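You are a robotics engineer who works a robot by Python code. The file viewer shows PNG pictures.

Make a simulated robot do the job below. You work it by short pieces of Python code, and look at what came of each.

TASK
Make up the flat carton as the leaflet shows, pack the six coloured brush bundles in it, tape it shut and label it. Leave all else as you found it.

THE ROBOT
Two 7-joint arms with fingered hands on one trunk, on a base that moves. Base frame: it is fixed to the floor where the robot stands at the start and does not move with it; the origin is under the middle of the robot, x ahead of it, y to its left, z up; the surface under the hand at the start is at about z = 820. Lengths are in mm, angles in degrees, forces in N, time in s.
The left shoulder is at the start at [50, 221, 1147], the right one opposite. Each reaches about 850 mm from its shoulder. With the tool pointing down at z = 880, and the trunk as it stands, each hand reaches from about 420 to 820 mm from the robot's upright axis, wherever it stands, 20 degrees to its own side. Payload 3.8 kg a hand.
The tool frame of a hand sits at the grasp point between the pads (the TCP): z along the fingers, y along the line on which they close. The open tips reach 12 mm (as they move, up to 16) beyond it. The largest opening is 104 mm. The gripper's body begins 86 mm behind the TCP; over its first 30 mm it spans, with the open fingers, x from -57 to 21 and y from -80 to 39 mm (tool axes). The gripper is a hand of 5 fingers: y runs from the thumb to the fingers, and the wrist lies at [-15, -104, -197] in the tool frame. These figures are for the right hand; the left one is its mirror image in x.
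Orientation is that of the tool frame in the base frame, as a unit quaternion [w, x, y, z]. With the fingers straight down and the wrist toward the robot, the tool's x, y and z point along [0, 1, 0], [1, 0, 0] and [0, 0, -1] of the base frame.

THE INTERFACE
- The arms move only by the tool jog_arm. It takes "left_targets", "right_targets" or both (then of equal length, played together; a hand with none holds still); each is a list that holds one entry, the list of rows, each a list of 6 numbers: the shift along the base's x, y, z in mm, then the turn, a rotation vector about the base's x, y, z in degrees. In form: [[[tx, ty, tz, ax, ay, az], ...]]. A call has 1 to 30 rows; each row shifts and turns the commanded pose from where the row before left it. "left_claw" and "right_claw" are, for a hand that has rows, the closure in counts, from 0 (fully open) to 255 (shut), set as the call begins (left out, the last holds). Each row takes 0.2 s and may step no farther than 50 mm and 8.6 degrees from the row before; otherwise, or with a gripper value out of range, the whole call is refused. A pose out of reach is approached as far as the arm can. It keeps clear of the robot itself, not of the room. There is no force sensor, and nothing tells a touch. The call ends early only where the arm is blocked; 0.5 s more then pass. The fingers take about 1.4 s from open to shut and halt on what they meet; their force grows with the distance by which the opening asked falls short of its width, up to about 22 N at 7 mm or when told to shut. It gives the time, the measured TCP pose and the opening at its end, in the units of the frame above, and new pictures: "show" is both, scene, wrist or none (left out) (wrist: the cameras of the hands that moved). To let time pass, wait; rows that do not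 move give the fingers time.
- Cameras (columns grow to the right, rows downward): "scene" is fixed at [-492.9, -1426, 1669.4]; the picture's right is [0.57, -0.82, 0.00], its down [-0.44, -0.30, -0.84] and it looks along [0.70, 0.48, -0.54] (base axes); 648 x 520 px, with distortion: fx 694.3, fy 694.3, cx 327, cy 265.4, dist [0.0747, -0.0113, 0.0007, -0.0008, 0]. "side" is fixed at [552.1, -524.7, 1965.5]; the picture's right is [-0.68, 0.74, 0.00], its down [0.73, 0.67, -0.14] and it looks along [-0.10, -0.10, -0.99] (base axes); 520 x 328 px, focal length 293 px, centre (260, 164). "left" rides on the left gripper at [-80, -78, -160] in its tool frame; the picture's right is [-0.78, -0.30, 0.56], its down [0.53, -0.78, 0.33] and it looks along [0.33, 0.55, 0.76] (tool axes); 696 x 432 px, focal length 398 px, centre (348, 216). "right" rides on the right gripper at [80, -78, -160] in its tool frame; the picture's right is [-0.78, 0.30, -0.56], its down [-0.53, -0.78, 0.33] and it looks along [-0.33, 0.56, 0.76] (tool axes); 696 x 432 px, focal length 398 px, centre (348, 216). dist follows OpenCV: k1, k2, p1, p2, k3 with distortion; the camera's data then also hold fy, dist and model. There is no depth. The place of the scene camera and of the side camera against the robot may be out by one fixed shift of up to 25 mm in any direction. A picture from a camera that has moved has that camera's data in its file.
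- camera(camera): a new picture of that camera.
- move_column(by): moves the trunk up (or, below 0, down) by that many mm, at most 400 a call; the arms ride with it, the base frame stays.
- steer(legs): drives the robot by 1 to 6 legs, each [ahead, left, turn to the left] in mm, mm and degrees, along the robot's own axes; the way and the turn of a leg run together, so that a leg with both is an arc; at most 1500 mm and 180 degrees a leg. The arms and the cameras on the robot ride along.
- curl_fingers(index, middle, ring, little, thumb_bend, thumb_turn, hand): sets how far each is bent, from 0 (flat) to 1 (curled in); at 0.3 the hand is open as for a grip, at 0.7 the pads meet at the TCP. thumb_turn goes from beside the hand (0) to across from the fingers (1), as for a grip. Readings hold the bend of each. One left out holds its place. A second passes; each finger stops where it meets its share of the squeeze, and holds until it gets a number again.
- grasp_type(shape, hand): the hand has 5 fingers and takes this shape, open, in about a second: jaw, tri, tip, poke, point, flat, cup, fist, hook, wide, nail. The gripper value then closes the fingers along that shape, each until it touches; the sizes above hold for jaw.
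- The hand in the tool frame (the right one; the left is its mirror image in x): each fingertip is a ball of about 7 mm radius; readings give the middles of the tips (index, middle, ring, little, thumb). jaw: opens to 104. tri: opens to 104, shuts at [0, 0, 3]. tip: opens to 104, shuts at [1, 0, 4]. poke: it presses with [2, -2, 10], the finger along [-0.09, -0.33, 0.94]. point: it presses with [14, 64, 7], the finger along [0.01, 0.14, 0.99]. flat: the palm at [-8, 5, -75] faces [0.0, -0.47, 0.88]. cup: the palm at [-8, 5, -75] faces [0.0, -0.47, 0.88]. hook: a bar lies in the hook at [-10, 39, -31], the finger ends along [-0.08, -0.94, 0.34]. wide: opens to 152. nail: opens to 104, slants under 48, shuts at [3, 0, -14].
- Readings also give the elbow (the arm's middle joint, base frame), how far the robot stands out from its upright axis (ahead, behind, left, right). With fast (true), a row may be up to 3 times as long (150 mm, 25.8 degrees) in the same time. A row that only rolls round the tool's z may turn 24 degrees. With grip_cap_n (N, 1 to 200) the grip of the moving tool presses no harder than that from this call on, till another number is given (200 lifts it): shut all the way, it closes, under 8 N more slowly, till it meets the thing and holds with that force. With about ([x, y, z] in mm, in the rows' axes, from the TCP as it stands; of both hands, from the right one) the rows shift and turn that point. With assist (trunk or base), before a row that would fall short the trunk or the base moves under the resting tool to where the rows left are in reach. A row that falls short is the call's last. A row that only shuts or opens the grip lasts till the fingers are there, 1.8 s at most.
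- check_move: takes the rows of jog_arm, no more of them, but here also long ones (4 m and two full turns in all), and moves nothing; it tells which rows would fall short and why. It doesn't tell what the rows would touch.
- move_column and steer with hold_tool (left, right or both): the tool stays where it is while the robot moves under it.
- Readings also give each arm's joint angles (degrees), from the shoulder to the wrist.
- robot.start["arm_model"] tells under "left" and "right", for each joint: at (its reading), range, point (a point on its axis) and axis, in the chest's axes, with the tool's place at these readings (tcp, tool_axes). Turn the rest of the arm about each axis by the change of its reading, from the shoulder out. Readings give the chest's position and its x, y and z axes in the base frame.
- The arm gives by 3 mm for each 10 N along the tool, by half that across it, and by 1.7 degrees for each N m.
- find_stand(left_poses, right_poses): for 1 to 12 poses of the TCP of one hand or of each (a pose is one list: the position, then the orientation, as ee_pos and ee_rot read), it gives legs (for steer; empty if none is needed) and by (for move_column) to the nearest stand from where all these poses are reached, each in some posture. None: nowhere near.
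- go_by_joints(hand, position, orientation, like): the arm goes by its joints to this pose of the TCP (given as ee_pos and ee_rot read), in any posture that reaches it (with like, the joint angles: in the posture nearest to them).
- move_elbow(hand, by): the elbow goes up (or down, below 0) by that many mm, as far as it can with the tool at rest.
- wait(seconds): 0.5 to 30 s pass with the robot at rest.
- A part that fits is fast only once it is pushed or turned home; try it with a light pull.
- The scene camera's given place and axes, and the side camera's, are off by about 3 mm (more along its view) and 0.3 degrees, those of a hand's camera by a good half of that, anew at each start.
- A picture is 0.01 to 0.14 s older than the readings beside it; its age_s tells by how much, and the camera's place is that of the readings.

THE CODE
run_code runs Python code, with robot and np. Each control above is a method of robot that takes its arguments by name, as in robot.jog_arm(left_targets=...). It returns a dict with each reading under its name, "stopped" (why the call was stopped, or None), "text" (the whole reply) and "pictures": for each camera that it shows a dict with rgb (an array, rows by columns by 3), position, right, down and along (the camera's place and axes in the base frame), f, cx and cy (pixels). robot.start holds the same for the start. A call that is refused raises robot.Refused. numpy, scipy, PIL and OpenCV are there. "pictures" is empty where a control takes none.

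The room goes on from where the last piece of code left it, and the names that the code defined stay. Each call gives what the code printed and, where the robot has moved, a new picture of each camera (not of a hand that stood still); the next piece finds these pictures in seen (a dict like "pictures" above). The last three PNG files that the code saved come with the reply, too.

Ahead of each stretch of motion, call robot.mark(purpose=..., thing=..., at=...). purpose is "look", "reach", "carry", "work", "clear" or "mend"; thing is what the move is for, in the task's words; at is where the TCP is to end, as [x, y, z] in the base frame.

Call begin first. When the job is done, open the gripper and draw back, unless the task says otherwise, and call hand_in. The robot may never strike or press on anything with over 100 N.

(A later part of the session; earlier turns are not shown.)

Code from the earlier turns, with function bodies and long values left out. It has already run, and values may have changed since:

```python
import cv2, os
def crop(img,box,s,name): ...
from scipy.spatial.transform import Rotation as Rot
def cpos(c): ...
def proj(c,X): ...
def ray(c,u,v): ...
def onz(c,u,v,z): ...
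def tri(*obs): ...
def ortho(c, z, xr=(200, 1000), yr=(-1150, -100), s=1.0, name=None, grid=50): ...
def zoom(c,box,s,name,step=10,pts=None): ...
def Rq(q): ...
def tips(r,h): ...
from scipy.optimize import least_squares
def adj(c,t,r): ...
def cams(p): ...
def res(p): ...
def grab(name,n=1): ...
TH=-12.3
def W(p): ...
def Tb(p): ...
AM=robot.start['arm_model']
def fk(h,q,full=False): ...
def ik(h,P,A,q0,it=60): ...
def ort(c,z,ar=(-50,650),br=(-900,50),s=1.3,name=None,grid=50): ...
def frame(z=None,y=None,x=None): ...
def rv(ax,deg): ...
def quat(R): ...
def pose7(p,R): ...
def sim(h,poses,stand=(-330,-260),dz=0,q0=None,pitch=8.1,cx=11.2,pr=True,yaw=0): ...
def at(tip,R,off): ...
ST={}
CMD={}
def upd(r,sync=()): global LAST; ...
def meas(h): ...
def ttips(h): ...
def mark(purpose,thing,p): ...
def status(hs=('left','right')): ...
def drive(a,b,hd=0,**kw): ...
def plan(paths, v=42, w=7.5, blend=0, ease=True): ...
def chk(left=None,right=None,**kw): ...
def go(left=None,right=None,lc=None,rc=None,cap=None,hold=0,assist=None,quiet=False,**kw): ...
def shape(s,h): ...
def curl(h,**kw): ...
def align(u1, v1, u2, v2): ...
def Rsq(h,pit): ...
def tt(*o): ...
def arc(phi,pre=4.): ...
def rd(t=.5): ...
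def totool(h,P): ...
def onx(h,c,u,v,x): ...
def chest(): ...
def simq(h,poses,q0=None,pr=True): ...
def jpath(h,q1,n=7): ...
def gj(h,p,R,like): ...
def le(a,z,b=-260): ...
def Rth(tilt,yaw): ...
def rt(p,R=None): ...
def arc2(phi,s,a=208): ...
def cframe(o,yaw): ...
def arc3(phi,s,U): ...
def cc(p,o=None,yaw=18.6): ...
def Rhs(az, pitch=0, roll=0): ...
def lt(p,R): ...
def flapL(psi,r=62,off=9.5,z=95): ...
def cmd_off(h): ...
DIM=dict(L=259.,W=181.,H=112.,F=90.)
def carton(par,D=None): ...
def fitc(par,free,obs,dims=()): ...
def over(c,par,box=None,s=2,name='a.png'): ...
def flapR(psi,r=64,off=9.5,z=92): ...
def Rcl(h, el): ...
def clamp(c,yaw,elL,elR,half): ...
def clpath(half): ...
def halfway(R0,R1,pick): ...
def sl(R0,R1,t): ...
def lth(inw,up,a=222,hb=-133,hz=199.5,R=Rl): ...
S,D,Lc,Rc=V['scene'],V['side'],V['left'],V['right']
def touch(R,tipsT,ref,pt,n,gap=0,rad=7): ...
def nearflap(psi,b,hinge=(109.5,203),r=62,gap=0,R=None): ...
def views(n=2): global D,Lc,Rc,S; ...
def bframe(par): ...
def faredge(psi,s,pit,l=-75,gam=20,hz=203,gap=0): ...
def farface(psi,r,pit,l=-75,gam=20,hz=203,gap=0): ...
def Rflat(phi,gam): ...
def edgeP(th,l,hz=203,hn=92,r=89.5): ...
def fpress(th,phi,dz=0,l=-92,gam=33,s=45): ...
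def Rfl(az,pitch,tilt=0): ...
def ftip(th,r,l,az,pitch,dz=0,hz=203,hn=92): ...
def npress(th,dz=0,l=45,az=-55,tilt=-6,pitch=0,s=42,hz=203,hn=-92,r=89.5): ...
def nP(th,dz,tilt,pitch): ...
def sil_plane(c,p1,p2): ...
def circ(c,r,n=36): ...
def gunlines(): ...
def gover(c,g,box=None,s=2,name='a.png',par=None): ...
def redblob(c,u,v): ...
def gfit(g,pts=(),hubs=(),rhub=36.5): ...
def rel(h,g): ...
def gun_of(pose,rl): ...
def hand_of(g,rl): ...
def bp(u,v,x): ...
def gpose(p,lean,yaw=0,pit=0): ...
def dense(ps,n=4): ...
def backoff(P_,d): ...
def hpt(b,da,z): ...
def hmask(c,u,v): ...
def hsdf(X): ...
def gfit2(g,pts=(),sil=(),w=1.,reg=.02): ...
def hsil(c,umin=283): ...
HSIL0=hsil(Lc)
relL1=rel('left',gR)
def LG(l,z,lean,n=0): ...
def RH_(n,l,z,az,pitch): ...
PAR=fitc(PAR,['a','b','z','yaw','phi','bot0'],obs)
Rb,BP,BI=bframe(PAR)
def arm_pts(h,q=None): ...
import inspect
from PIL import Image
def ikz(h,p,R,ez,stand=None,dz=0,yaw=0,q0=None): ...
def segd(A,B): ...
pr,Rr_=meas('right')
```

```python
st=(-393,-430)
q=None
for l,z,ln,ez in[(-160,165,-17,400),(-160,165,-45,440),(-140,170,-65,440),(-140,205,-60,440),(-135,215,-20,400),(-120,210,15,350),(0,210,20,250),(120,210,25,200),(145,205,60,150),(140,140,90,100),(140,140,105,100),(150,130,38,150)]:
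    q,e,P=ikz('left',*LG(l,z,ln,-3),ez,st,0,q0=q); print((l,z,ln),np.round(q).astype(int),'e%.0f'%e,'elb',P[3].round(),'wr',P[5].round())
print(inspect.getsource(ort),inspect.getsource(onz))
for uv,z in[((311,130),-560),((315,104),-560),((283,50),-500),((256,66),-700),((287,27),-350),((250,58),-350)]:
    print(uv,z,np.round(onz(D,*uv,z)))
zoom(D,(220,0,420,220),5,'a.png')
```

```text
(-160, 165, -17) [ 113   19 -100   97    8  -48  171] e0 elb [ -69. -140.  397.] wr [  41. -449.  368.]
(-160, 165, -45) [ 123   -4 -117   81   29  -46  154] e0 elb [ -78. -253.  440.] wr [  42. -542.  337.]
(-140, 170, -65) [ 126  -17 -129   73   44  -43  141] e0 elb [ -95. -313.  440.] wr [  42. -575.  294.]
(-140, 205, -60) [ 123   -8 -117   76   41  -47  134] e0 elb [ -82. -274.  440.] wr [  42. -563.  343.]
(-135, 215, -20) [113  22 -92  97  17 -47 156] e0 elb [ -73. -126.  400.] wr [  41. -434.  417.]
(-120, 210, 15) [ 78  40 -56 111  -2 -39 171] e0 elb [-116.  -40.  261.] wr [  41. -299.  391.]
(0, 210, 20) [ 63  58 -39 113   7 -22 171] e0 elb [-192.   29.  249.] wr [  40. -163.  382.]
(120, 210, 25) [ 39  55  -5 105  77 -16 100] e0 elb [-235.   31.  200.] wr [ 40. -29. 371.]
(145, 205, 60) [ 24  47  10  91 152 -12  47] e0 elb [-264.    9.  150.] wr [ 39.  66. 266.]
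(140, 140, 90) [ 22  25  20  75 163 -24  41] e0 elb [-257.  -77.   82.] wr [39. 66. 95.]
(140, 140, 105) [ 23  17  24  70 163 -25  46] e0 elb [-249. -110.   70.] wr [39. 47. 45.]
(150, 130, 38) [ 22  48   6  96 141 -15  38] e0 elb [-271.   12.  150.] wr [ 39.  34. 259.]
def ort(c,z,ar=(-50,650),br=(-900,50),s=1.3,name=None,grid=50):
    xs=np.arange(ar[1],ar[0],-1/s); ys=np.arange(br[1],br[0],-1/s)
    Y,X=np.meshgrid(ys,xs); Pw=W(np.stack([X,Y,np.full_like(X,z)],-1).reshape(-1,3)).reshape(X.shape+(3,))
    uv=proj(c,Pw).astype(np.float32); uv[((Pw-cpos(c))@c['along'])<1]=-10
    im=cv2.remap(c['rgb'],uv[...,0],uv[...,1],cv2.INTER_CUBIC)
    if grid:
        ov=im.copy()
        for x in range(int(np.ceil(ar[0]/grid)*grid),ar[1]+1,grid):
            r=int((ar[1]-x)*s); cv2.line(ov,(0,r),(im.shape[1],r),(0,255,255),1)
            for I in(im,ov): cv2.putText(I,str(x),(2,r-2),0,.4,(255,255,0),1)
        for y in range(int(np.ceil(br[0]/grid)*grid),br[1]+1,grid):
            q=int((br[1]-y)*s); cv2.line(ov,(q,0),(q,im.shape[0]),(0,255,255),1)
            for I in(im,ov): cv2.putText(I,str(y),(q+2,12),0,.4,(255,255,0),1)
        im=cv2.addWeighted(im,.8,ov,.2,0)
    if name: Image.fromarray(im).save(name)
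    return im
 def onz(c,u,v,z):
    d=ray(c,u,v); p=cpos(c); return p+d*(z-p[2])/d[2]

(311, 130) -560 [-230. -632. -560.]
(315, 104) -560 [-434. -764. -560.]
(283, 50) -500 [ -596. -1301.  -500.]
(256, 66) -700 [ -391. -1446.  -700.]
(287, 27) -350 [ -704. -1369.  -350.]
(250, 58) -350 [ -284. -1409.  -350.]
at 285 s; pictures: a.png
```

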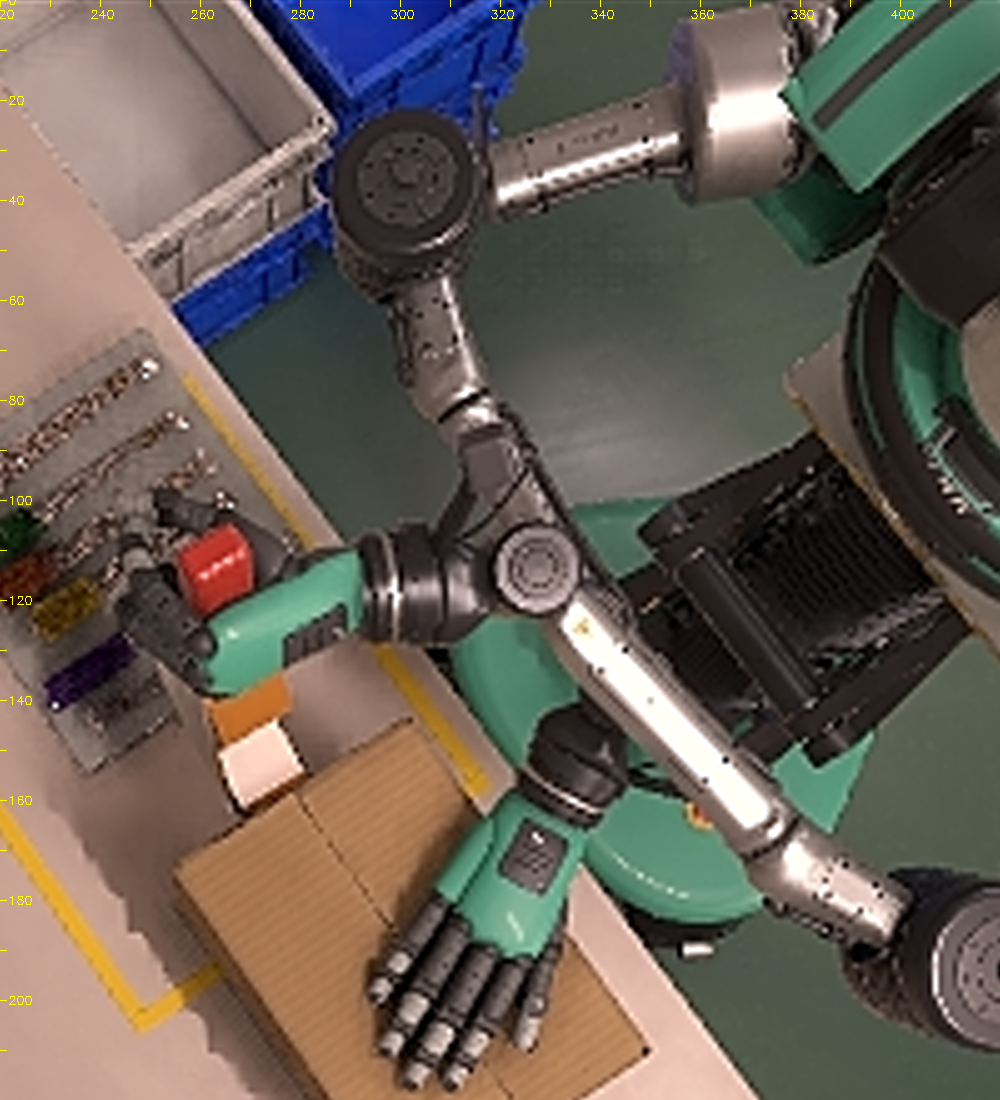

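```python
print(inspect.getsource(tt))
for uv,z in[((340,100),-520),((340,100),-620),((311,130),-560),((365,184),-560),((260,69),-820),((285,52),-820),((320,20),-820),((287,26),-350),((250,58),-350)]:
    print(uv,z,np.round(tt(D,*uv,z)))
```

```text
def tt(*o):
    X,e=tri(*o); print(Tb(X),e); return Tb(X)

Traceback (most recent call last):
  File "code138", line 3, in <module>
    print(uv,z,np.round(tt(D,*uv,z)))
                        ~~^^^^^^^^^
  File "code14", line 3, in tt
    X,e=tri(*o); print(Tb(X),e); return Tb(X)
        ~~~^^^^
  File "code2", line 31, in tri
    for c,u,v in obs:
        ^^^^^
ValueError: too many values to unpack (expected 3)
at 285 s; pictures: none, as the robot has not moved
```

```python
Z0=W([0,0,0])[2]; print(Z0)
def tz(c,u,v,z): return Tb(onz(c,u,v,z+Z0))
for uv,z in[((340,100),-520),((340,100),-620),((311,130),-560),((365,184),-560),((260,69),-820),((285,52),-820),((320,20),-820),((287,26),-350),((250,58),-350)]:
    print(uv,z,np.round(tz(D,*uv,z)))
```

```text
820.0
(340, 100) -520 [-423. -551. -520.]
(340, 100) -620 [-467. -565. -620.]
(311, 130) -560 [-186. -507. -560.]
(365, 184) -560 [-251.  -68. -560.]
(260, 69) -820 [ -230. -1102.  -820.]
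(285, 52) -820 [ -451. -1104.  -820.]
(320, 20) -820 [ -804. -1160.  -820.]
(287, 26) -350 [ -365. -1033.  -350.]
(250, 58) -350 [ -91. -996. -350.]
at 285 s; pictures: none, as the robot has not moved
```

```python
mark('mend','tape gun',LG(-160,160,-65,-3)[0])
cR=CMD['right']; m0=meas('right')
drive(-393,-430,0,hold_tool='right')
print(meas('right')[0]-m0[0],np.degrees((meas('right')[1]*m0[1].inv()).as_rotvec()))
r=upd(robot.move_elbow(hand='right',by=-115)); print(r['text'][:200])
print(meas('right')[0]-m0[0],np.degrees((meas('right')[1]*m0[1].inv()).as_rotvec()))
status()
print(BI(gun_of(meas('left'),relL1)[0]) if True else '')
```

```text
stand [-398.5 -427.7] 0.0
[-2.1 -1.3 -0.2] [-0.1  0.1 -0.2]
time_s: 289.9
left_ee_pos: [391.9, -825.8, 1215.5]
left_ee_rot: [0.551, 0.542, 0.544, -0.328]
left_gripper_width: 0.3
left_shape: fingers
left_bend: [0.8, 0.99, 0.97, 0.8, 0.5, 1.0]
left_fingertips: [
[-0.5  1.2  2.3] [ 0.7 -0.3 -0.2]
left p [ 220.8 -656.3  395.5] dev [ 2.3 -1.3 -0.8] [0.1 0.1 0. ] w 0.3 q [ 96   5 -77  84   6 -52 147] elb [ -47. -211.  322.]
right p [ 149.3 -242.7  148.2] dev [1.6 2.5 2.5] [ 0.7 -0.4 -0. ] w 95.7 q [ 62   2 -66  96   2 -69  51] elb [-100. -635.  167.]
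[  -1.5 -231.3  188. ]
at 290 s; pictures: scene, right, left, side
```

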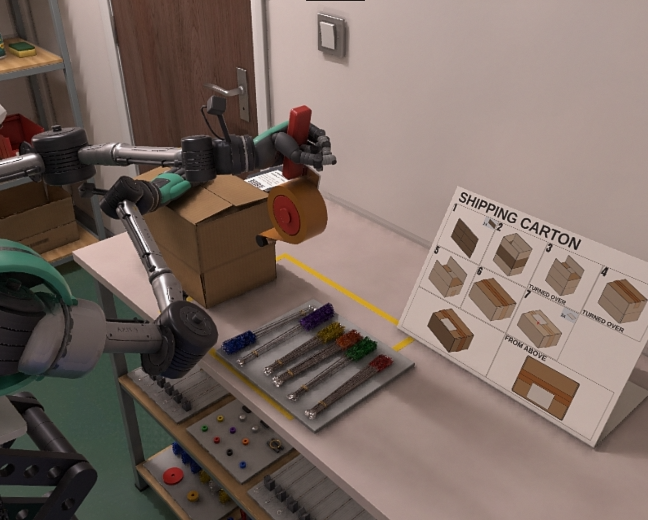

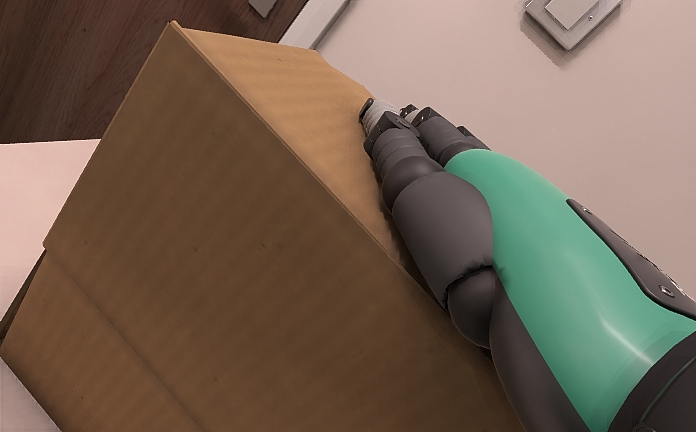

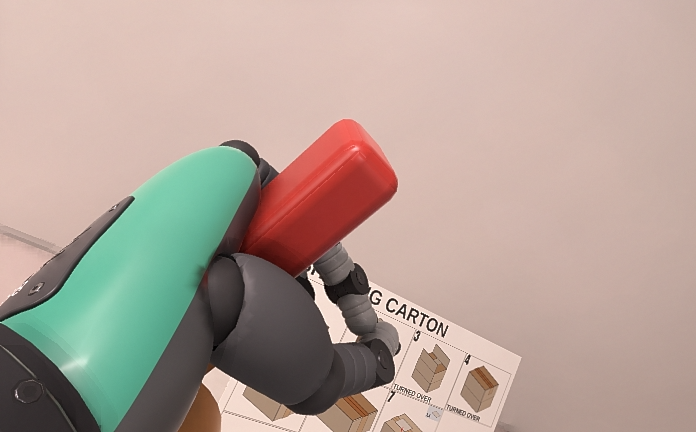

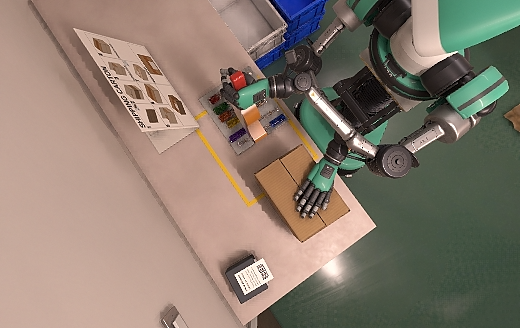

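```python
views(6)
g=gun_of(meas('left'),relL1)
gover(S,g,(230,90,350,270),6,'a.png')
gover(D,g,(200,50,300,160),9,'b.png')
zoom(S,(230,160,350,270),9,'c.png')
```

```text
at 290 s; pictures: a.png, b.png, c.png
```

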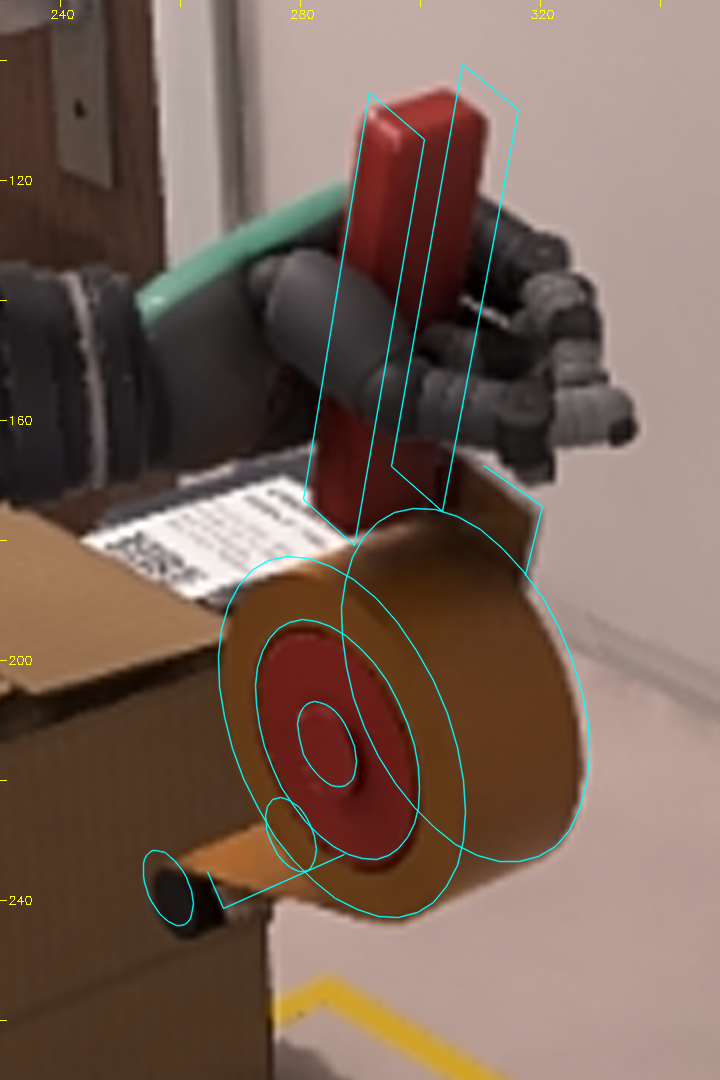

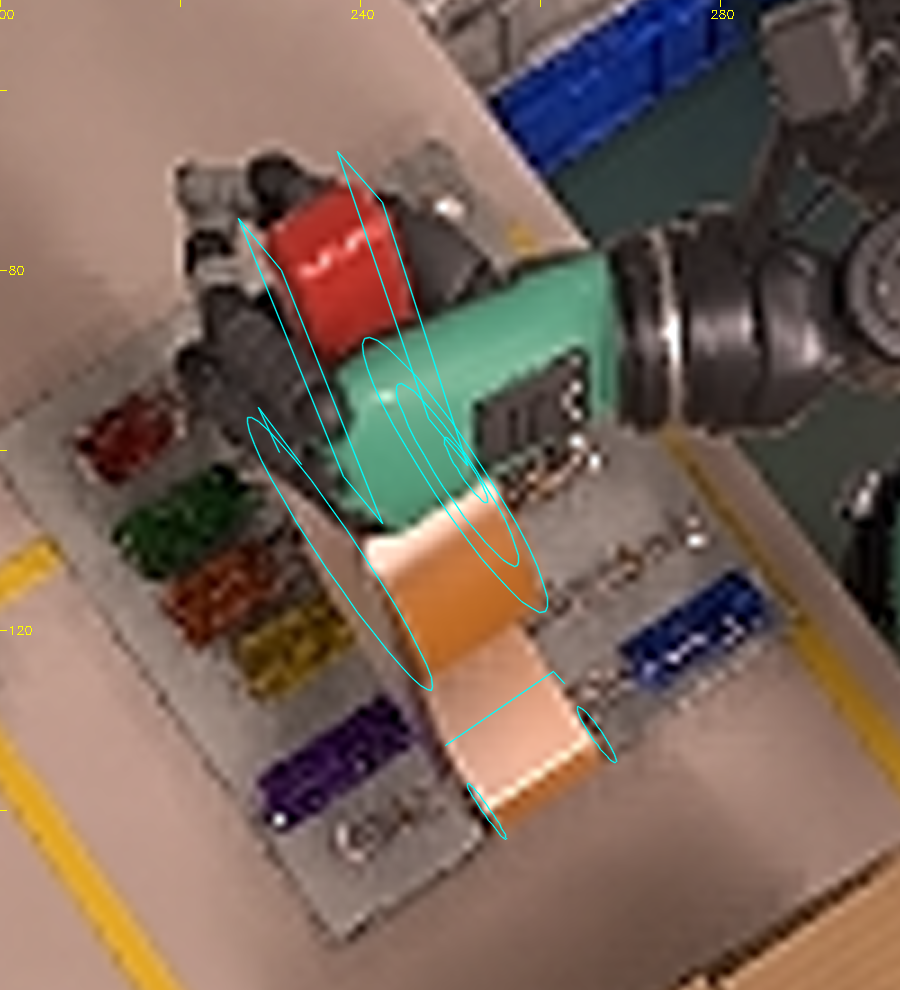

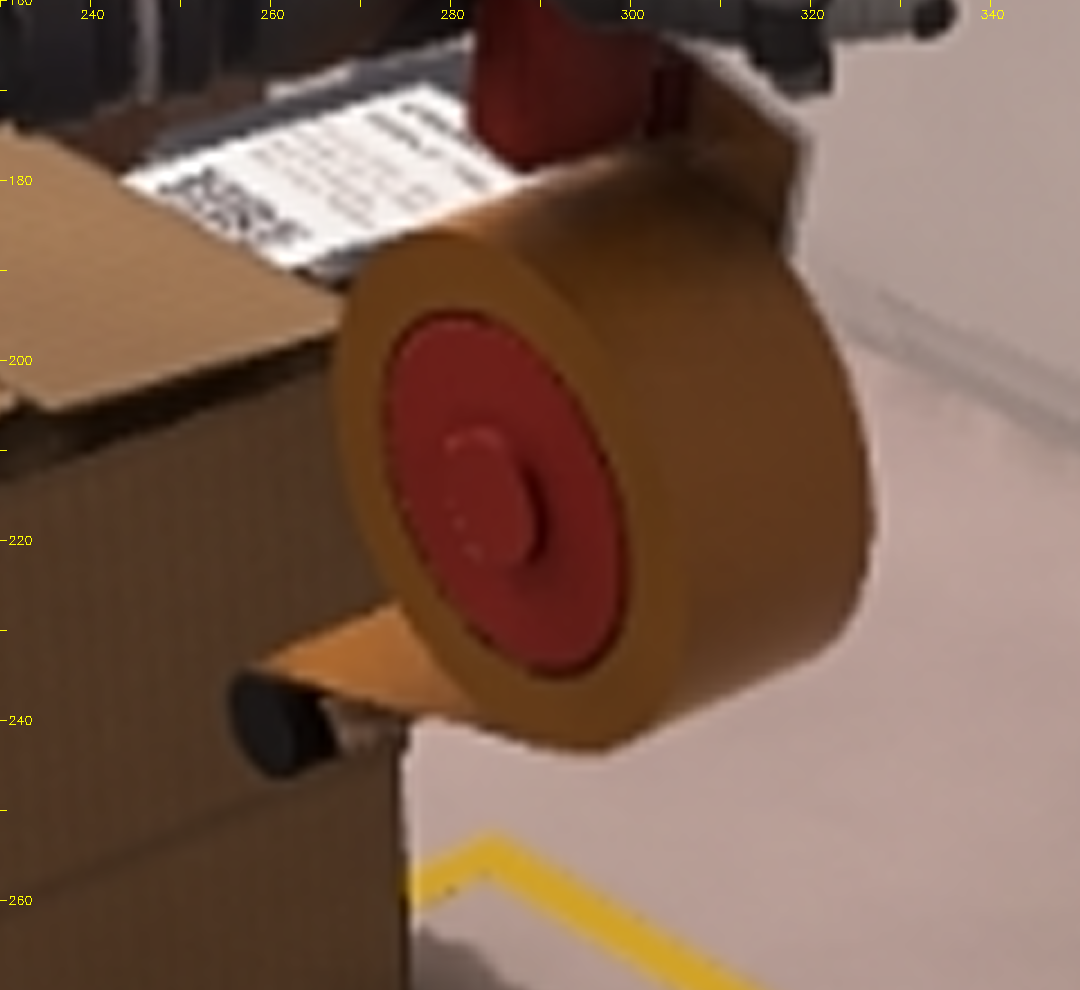

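```python
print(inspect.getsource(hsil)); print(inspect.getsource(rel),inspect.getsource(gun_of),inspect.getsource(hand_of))
def hubc(c,seed,box=40):
    u,v=seed; im=c['rgb'].astype(float); x0,y0=int(u-box),int(v-box); s=4
    sub=cv2.resize(im[y0:y0+2*box,x0:x0+2*box],None,fx=s,fy=s,interpolation=cv2.INTER_CUBIC)
    m=((sub[...,1]/np.maximum(sub[...,0],1)<.42)&(sub[...,2]>sub[...,1]*.72)&(sub[...,0]>35)).astype(np.uint8)
    m=cv2.morphologyEx(m,cv2.MORPH_CLOSE,np.ones((9,9),np.uint8)); m=cv2.morphologyEx(m,cv2.MORPH_OPEN,np.ones((7,7),np.uint8))
    cs,_=cv2.findContours(m,cv2.RETR_EXTERNAL,cv2.CHAIN_APPROX_NONE)
    cs=[k for k in cs if cv2.pointPolygonTest(k,(float((u-x0)*s),float((v-y0)*s)),False)>=0]
    k=cs[0][:,0,:]; return (k+.5)/s-.5+[x0,y0]
ct=hubc(S,(286,215)); print(cv2.fitEllipse(ct.astype(np.float32)))
g2=gfit(g,pts=[('roller',S,259.0,240.2),('plate',S,319.3,176.2),('hend',S,300.5,108.5),('hend',D,236.5,75.5),('roller',D,266.2,132.8)],hubs=[(S,ct)],rhub=35.4)
print(g2[0]-g[0],np.degrees((g2[1]*g[1].inv()).as_rotvec()))
gover(S,g2,(230,90,350,270),6,'a.png'); gover(D,g2,(200,50,300,160),9,'b.png')
print(hsil(Lc),HSIL0)
```

```text
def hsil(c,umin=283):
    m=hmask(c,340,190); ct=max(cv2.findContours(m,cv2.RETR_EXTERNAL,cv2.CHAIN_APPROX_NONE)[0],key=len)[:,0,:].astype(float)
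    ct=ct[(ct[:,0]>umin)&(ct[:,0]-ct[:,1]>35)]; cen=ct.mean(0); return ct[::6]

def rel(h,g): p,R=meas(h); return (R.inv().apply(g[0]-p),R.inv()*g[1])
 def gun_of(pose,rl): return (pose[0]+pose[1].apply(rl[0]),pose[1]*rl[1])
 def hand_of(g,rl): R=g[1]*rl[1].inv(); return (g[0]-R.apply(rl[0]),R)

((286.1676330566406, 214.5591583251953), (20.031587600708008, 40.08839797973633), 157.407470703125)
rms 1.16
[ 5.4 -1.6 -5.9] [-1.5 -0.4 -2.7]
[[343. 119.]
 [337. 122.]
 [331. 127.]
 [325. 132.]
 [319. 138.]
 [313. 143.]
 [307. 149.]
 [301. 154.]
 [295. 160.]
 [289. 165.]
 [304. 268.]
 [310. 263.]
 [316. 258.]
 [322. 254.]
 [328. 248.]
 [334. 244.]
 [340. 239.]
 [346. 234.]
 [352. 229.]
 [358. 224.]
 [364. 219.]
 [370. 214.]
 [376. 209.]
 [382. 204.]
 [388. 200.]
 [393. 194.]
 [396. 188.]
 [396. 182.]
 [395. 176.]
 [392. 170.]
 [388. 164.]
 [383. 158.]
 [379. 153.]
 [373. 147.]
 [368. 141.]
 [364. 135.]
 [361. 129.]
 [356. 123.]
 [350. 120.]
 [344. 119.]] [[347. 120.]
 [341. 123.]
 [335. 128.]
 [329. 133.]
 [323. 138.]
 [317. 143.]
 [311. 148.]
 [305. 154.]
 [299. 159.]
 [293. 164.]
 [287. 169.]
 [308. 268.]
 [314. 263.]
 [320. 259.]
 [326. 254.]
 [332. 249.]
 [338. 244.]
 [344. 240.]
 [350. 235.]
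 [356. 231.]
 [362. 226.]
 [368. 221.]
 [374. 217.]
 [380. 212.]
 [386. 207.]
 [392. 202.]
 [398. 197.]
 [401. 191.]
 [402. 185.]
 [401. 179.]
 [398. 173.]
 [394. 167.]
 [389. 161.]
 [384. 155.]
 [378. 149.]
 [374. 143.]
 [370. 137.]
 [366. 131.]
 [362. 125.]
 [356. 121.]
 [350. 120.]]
at 290 s; pictures: a.png, b.png
```

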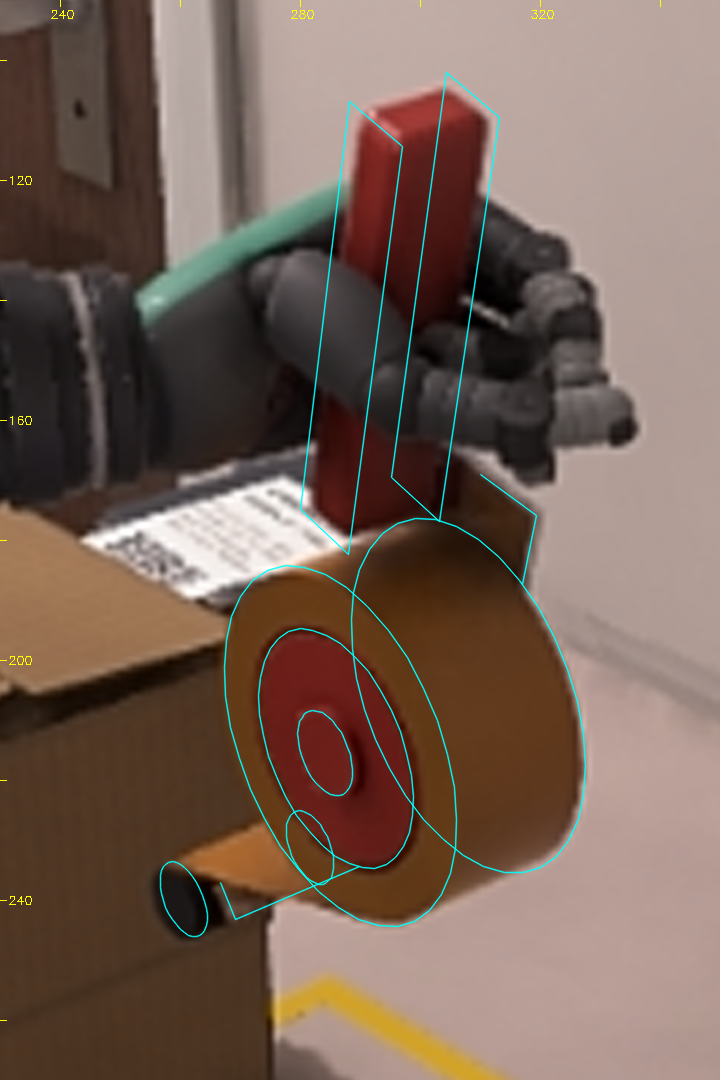

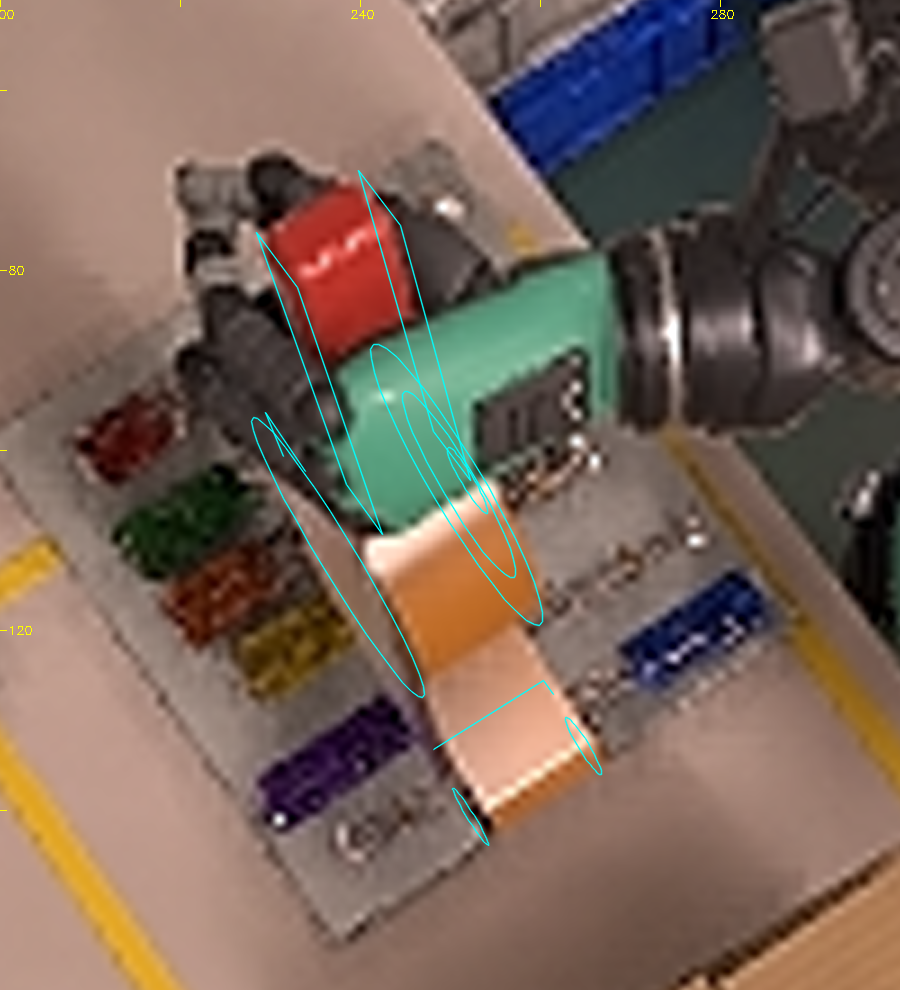

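```python
relL1o=relL1
relL1=rel('left',(g[0]+[3,-1,-4],g[1]))
pR=(CMD['right'][0]+[0,0,-7],CMD['right'][1])
P1=LG(-185,172,-38,-3)
q,e,P=ikz('left',*P1,322); print(q.round(),segd(P,arm_pts('right')))
chk(left=[P1],right=[pR])
go(left=[P1],right=[pR])
r=upd(robot.move_elbow(hand='left',by=115)); status()
P2=LG(-160,160,-68,-3)
chk(left=[P2])
```

```text
[ 96.   1. -83.  81.  14. -55. 128.] 63.22436123422156
4 rows: every row is in reach
left fingertips at the last pose, as now bent (base frame): [[362.0, -838.0, 1135.0], [363.0, -793.0, 1151.0], [361.0, -783.0, 1139.0], [371.0, -809.0, 1114.0], [357.0, -849.0, 1128.0]]
right fingertips at the last pose, as now bent (base frame): [[478.0, -378.0, 1023.0], [494.0, -396.0, 1025.0], [490.0, -420.0, 1025.0], [470.0, -448.0, 1026.0], [431.0, -365.0, 1025.0]]
left p [ 218.5 -676.2  312.7] dev [ 2.6 -1.2 -2.2] [-0.1  0.4  0.1] w 0.3 q [ 98   1 -85  79  15 -54 131] elb [ -50. -232.  333.]
right p [ 147.3 -243.1  145.3] dev [-0.4  2.1  6.6] [ 0.8 -0.4 -0.3] w 95.7 q [ 62   2 -66  96   2 -69  52] elb [-100. -636.  163.]
left p [ 219.7 -677.8  313.7] dev [ 3.9 -2.9 -1.2] [-0.1  0.3  0.1] w 0.3 q [ 124   -4 -114   79   28  -45  160] elb [ -78. -253.  447.]
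right p [ 148.1 -244.8  144.6] dev [0.4 0.4 5.9] [ 0.9 -0.2  0.1] w 0.0 q [ 62   3 -66  96   2 -68  52] elb [-102. -638.  167.]
6 rows: every row is in reach
left fingertips at the last pose, as now bent (base frame): [[358.0, -856.0, 996.0], [356.0, -824.0, 1031.0], [355.0, -809.0, 1026.0], [368.0, -820.0, 993.0], [355.0, -861.0, 984.0]]
at 293 s; pictures: scene, right, left, side
```

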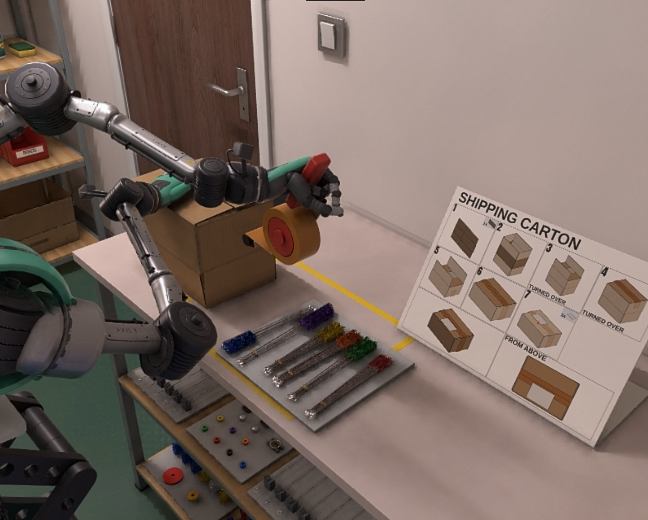

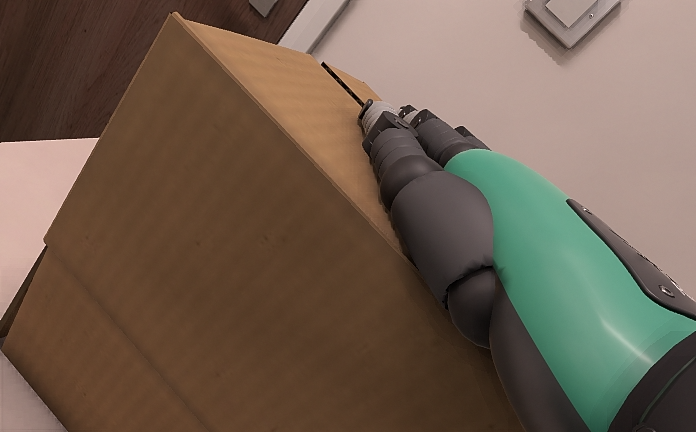

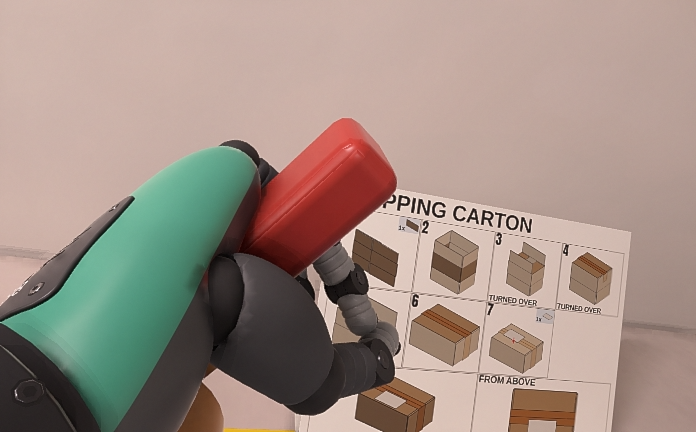

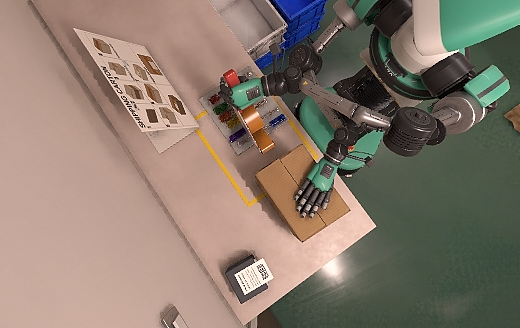

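```python
print(ST['right_bend'],ST['right_fingertips'])
for ln in(-68,-75,-80):
    q,e,P=ikz('left',*LG(-140,165,ln,-3),447); print(ln,q.round(),round(e),P[3].round(),segd(P,arm_pts('right')))
P2=LG(-156,166,-72,-4)
chk(left=[P2,LG(-135,185,-72,-4)])
mark('mend','tape gun',P2[0])
go(left=[P2],v=30,w=6)
views(4); g=gun_of(meas('left'),relL1); print(BI(g[0]))
gover(S,g,(210,170,350,300),7,'a.png',PAR); gover(D,g,(200,60,320,190),7,'b.png',PAR)
```

```text
[0.0, 0.0, 0.0, 0.0, 0.72, 0.0] [[12.8, 96.5, -23.3], [-9.7, 105.8, -20.1], [-33.0, 96.9, -24.1], [-54.6, 75.0, -35.3], [34.8, 58.6, -47.4]]
-68 [ 128.  -22. -135.   71.   50.  -41.  142.] 0 [-108. -337.  445.] 136.22112702049782
-75 [ 121.  -22. -132.   67.   50.  -45.  129.] 0 [ -96. -338.  414.] 121.16424550886713
-80 [ 116.  -22. -129.   63.   48.  -49.  121.] 0 [ -90. -338.  391.] 107.15370311831326
7 rows: every row is in reach
left fingertips at the last pose, as now bent (base frame): [[362.0, -831.0, 1003.0], [360.0, -802.0, 1040.0], [359.0, -787.0, 1036.0], [372.0, -796.0, 1002.0], [359.0, -836.0, 990.0]]
left p [ 215.6 -689.5  161.8] dev [ 0.7 -0.7 -1.1] [-0.3 -0.3 -0.3] w 0.3 q [ 104  -14 -108   64   31  -56  114] elb [ -66. -302.  348.]
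[  -2.1 -156.6  163.5]
at 294 s; pictures: scene, right, left, side, a.png, b.png
```

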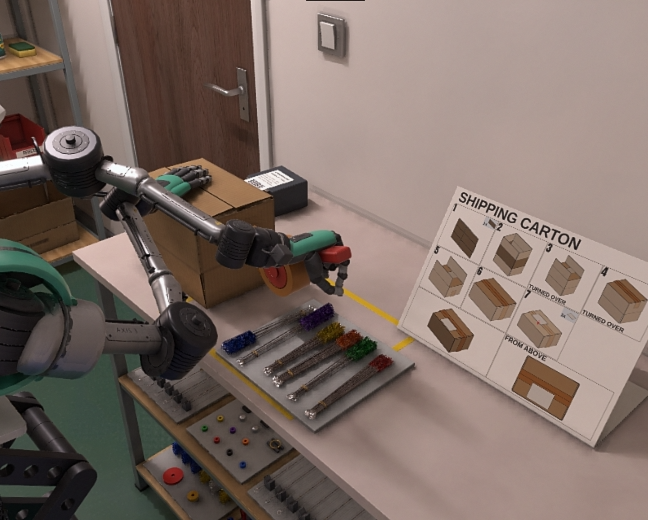

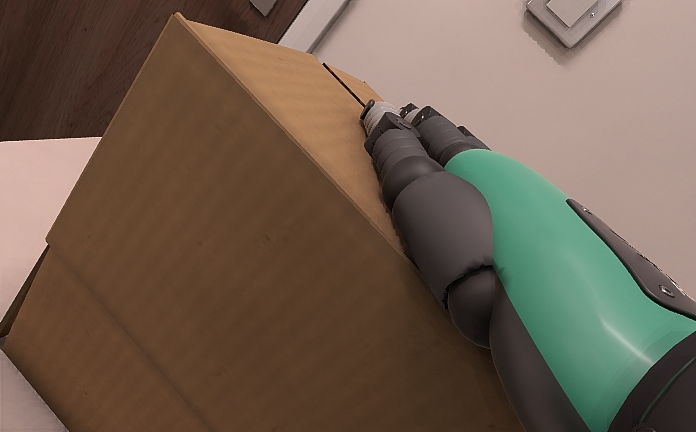

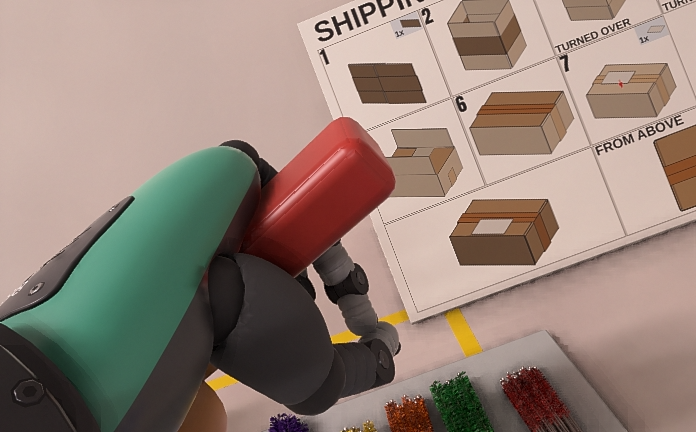

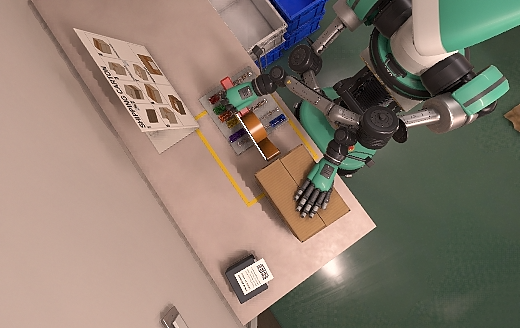

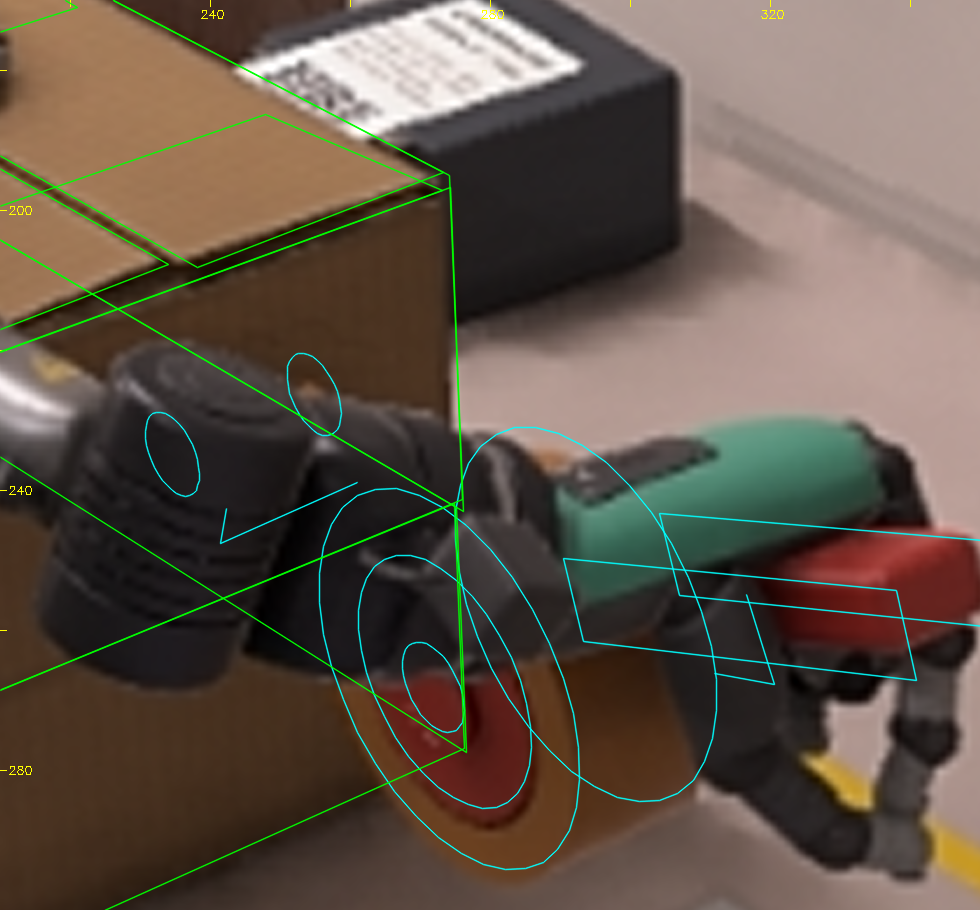

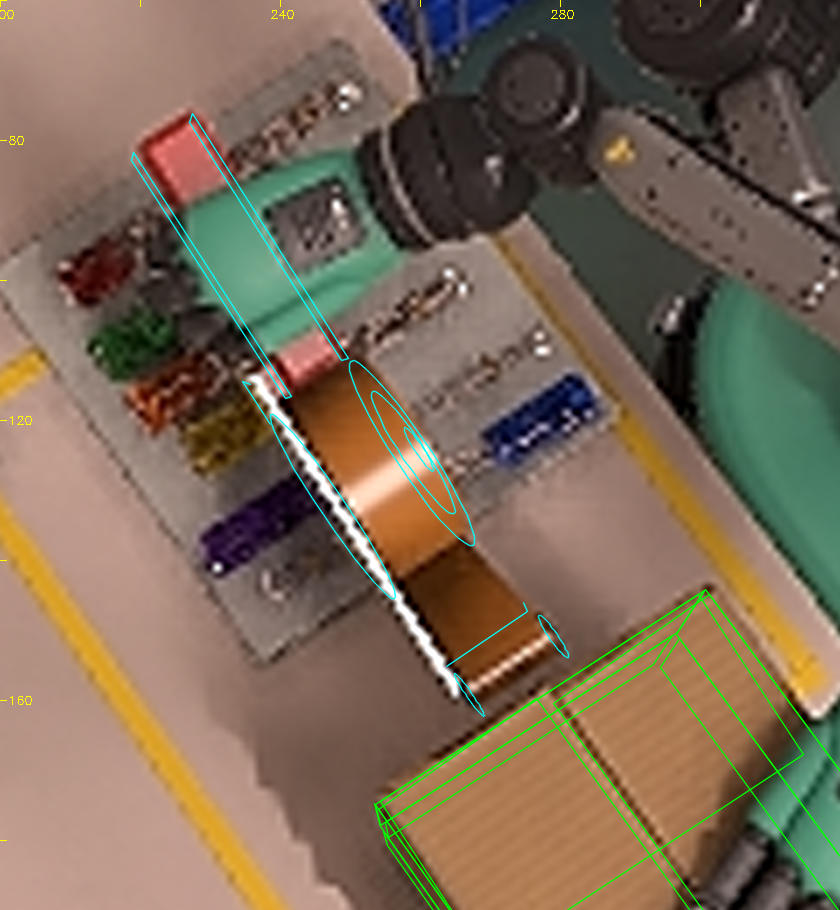

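```python
P3=LG(-135,172,-72,-4)
mark('work','tape',P3[0])
go(left=[LG(-146,166,-72,-4),P3],v=7,w=4)
status()
views(4); g=gun_of(meas('left'),relL1); print(BI(g[0]))
gover(S,g,(190,170,350,300),7,'a.png'); gover(D,g,(200,60,320,190),7,'b.png',PAR)
```

```text
left p [ 212.7 -672.9  167.9] dev [-2.1 -5.2 -1. ] [0.2 0.2 0.3] w 0.3 q [ 102   -9 -104   70   29  -59  112] elb [ -61. -281.  344.]
left p [ 212.7 -672.9  167.9] dev [-2.1 -5.2 -1. ] [0.2 0.2 0.3] w 0.3 q [ 102   -9 -104   70   29  -59  112] elb [ -61. -281.  344.]
right p [ 148.  -245.3  144.6] dev [ 0.2 -0.2  5.9] [ 0.7 -0.1  0.1] w 0.0 q [ 62   2 -66  96   2 -69  51] elb [-102. -635.  168.]
[  -7.3 -140.3  171.9]
at 296 s; pictures: scene, right, left, side, a.png, b.png
```

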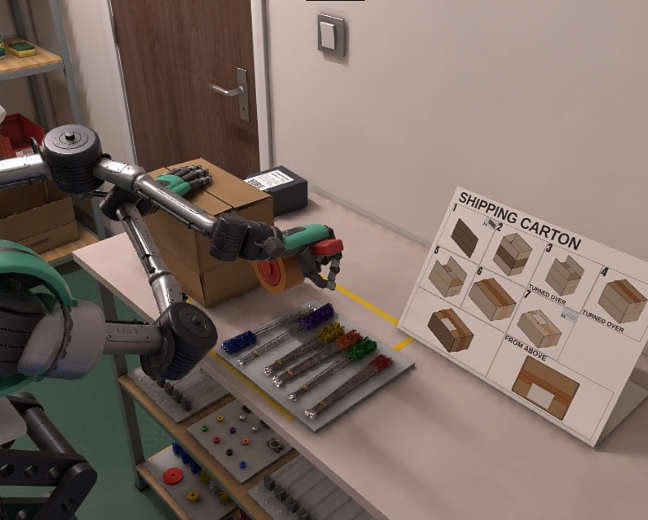

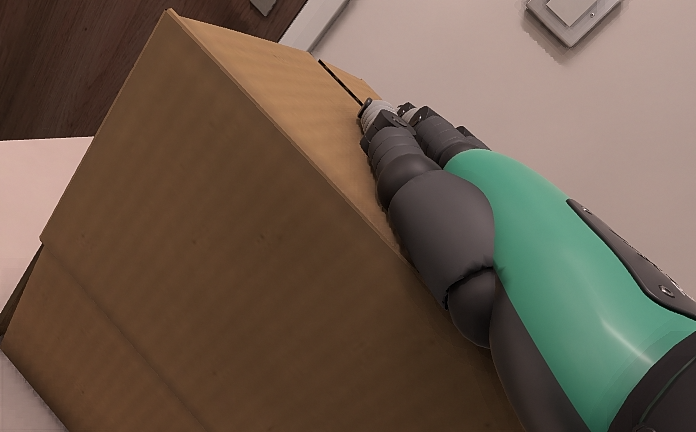

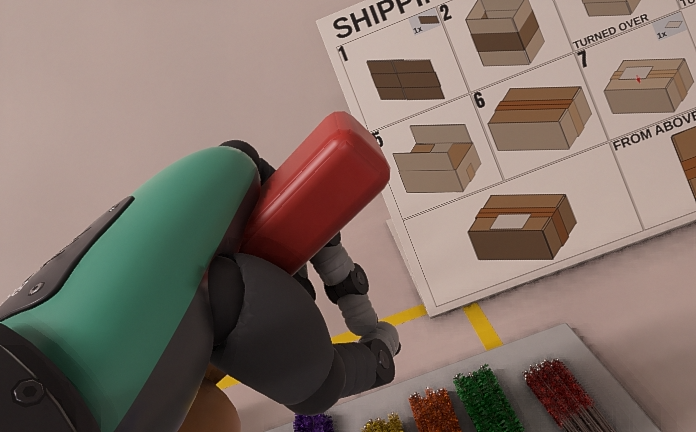

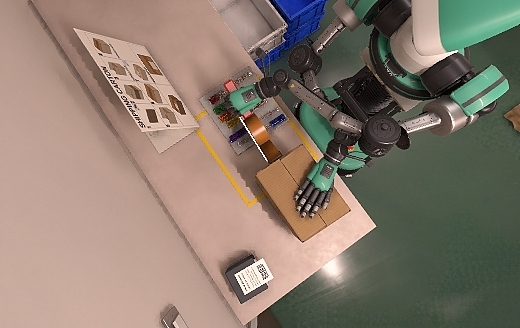

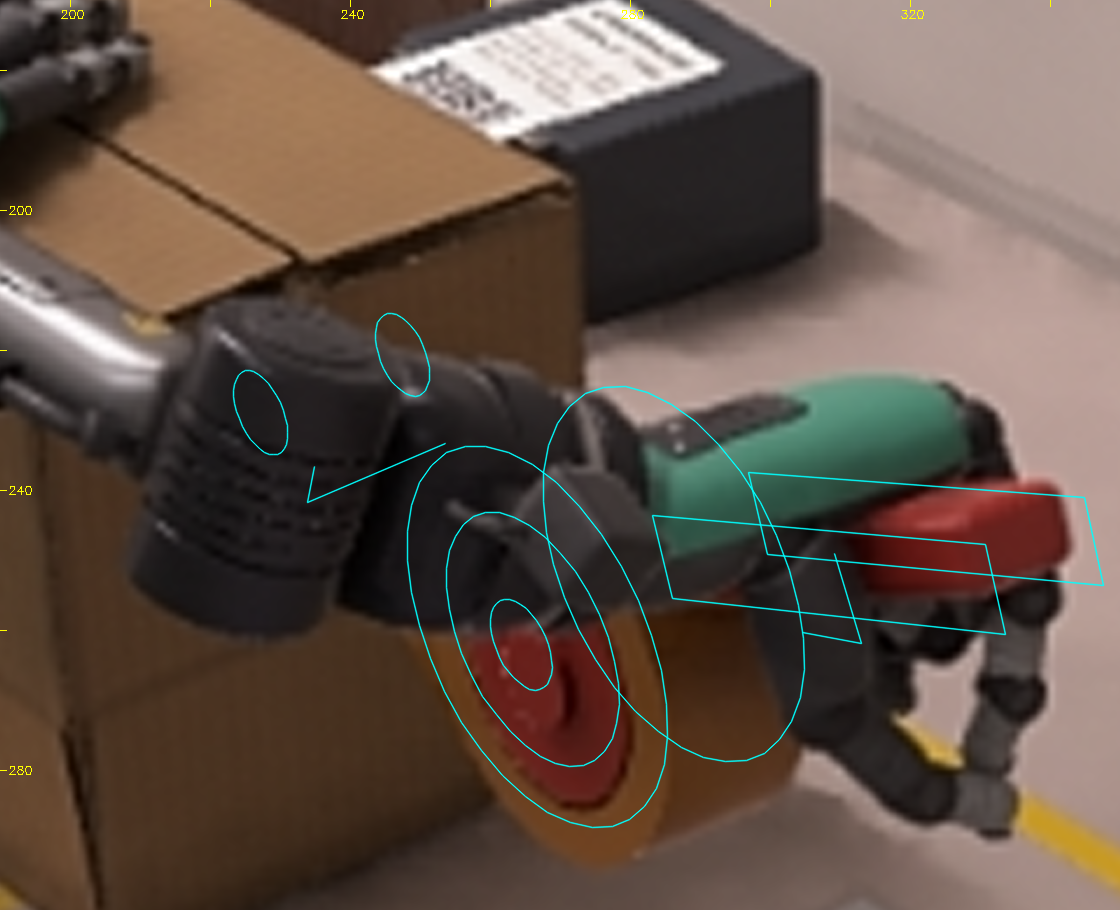

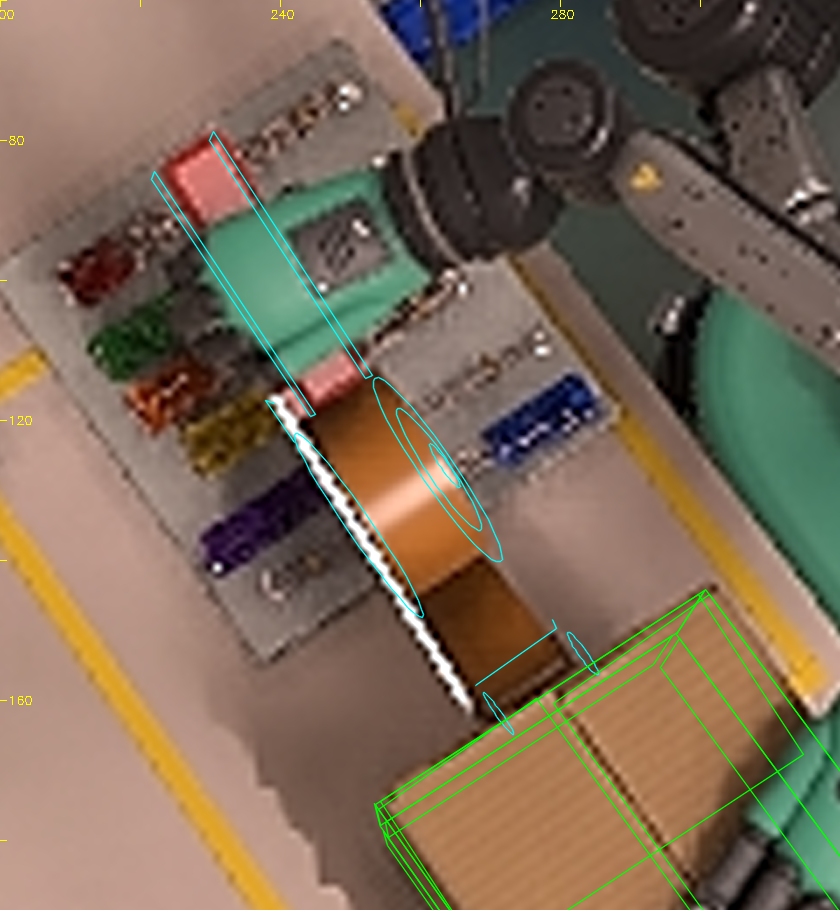

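```python
P4=LG(-132,214,-66,-4)
mark('work','tape',P4[0])
go(left=[P4],v=9,w=3)
status()
views(4); g=gun_of(meas('left'),relL1); print(BI(g[0]))
zoom(S,(190,150,350,300),7,'a.png'); gover(D,g,(200,60,320,190),7,'b.png',PAR)
```

```text
left p [ 215.1 -666.7  238.5] dev [ 0.3 -3.   0.4] [-0.   0.2  0.5] w 0.3 q [101  -4 -91  75  26 -62 106] elb [ -54. -261.  338.]
left p [ 215.1 -666.7  238.5] dev [ 0.3 -3.   0.4] [-0.   0.2  0.5] w 0.3 q [101  -4 -91  75  26 -62 106] elb [ -54. -261.  338.]
right p [ 148.  -244.9  144.4] dev [0.3 0.3 5.7] [ 1.  -0.1  0.2] w 0.0 q [ 62   3 -66  96   2 -69  51] elb [ -98. -634.  164.]
[  -6.  -135.3  214.3]
at 298 s; pictures: scene, left, side, a.png, b.png
```

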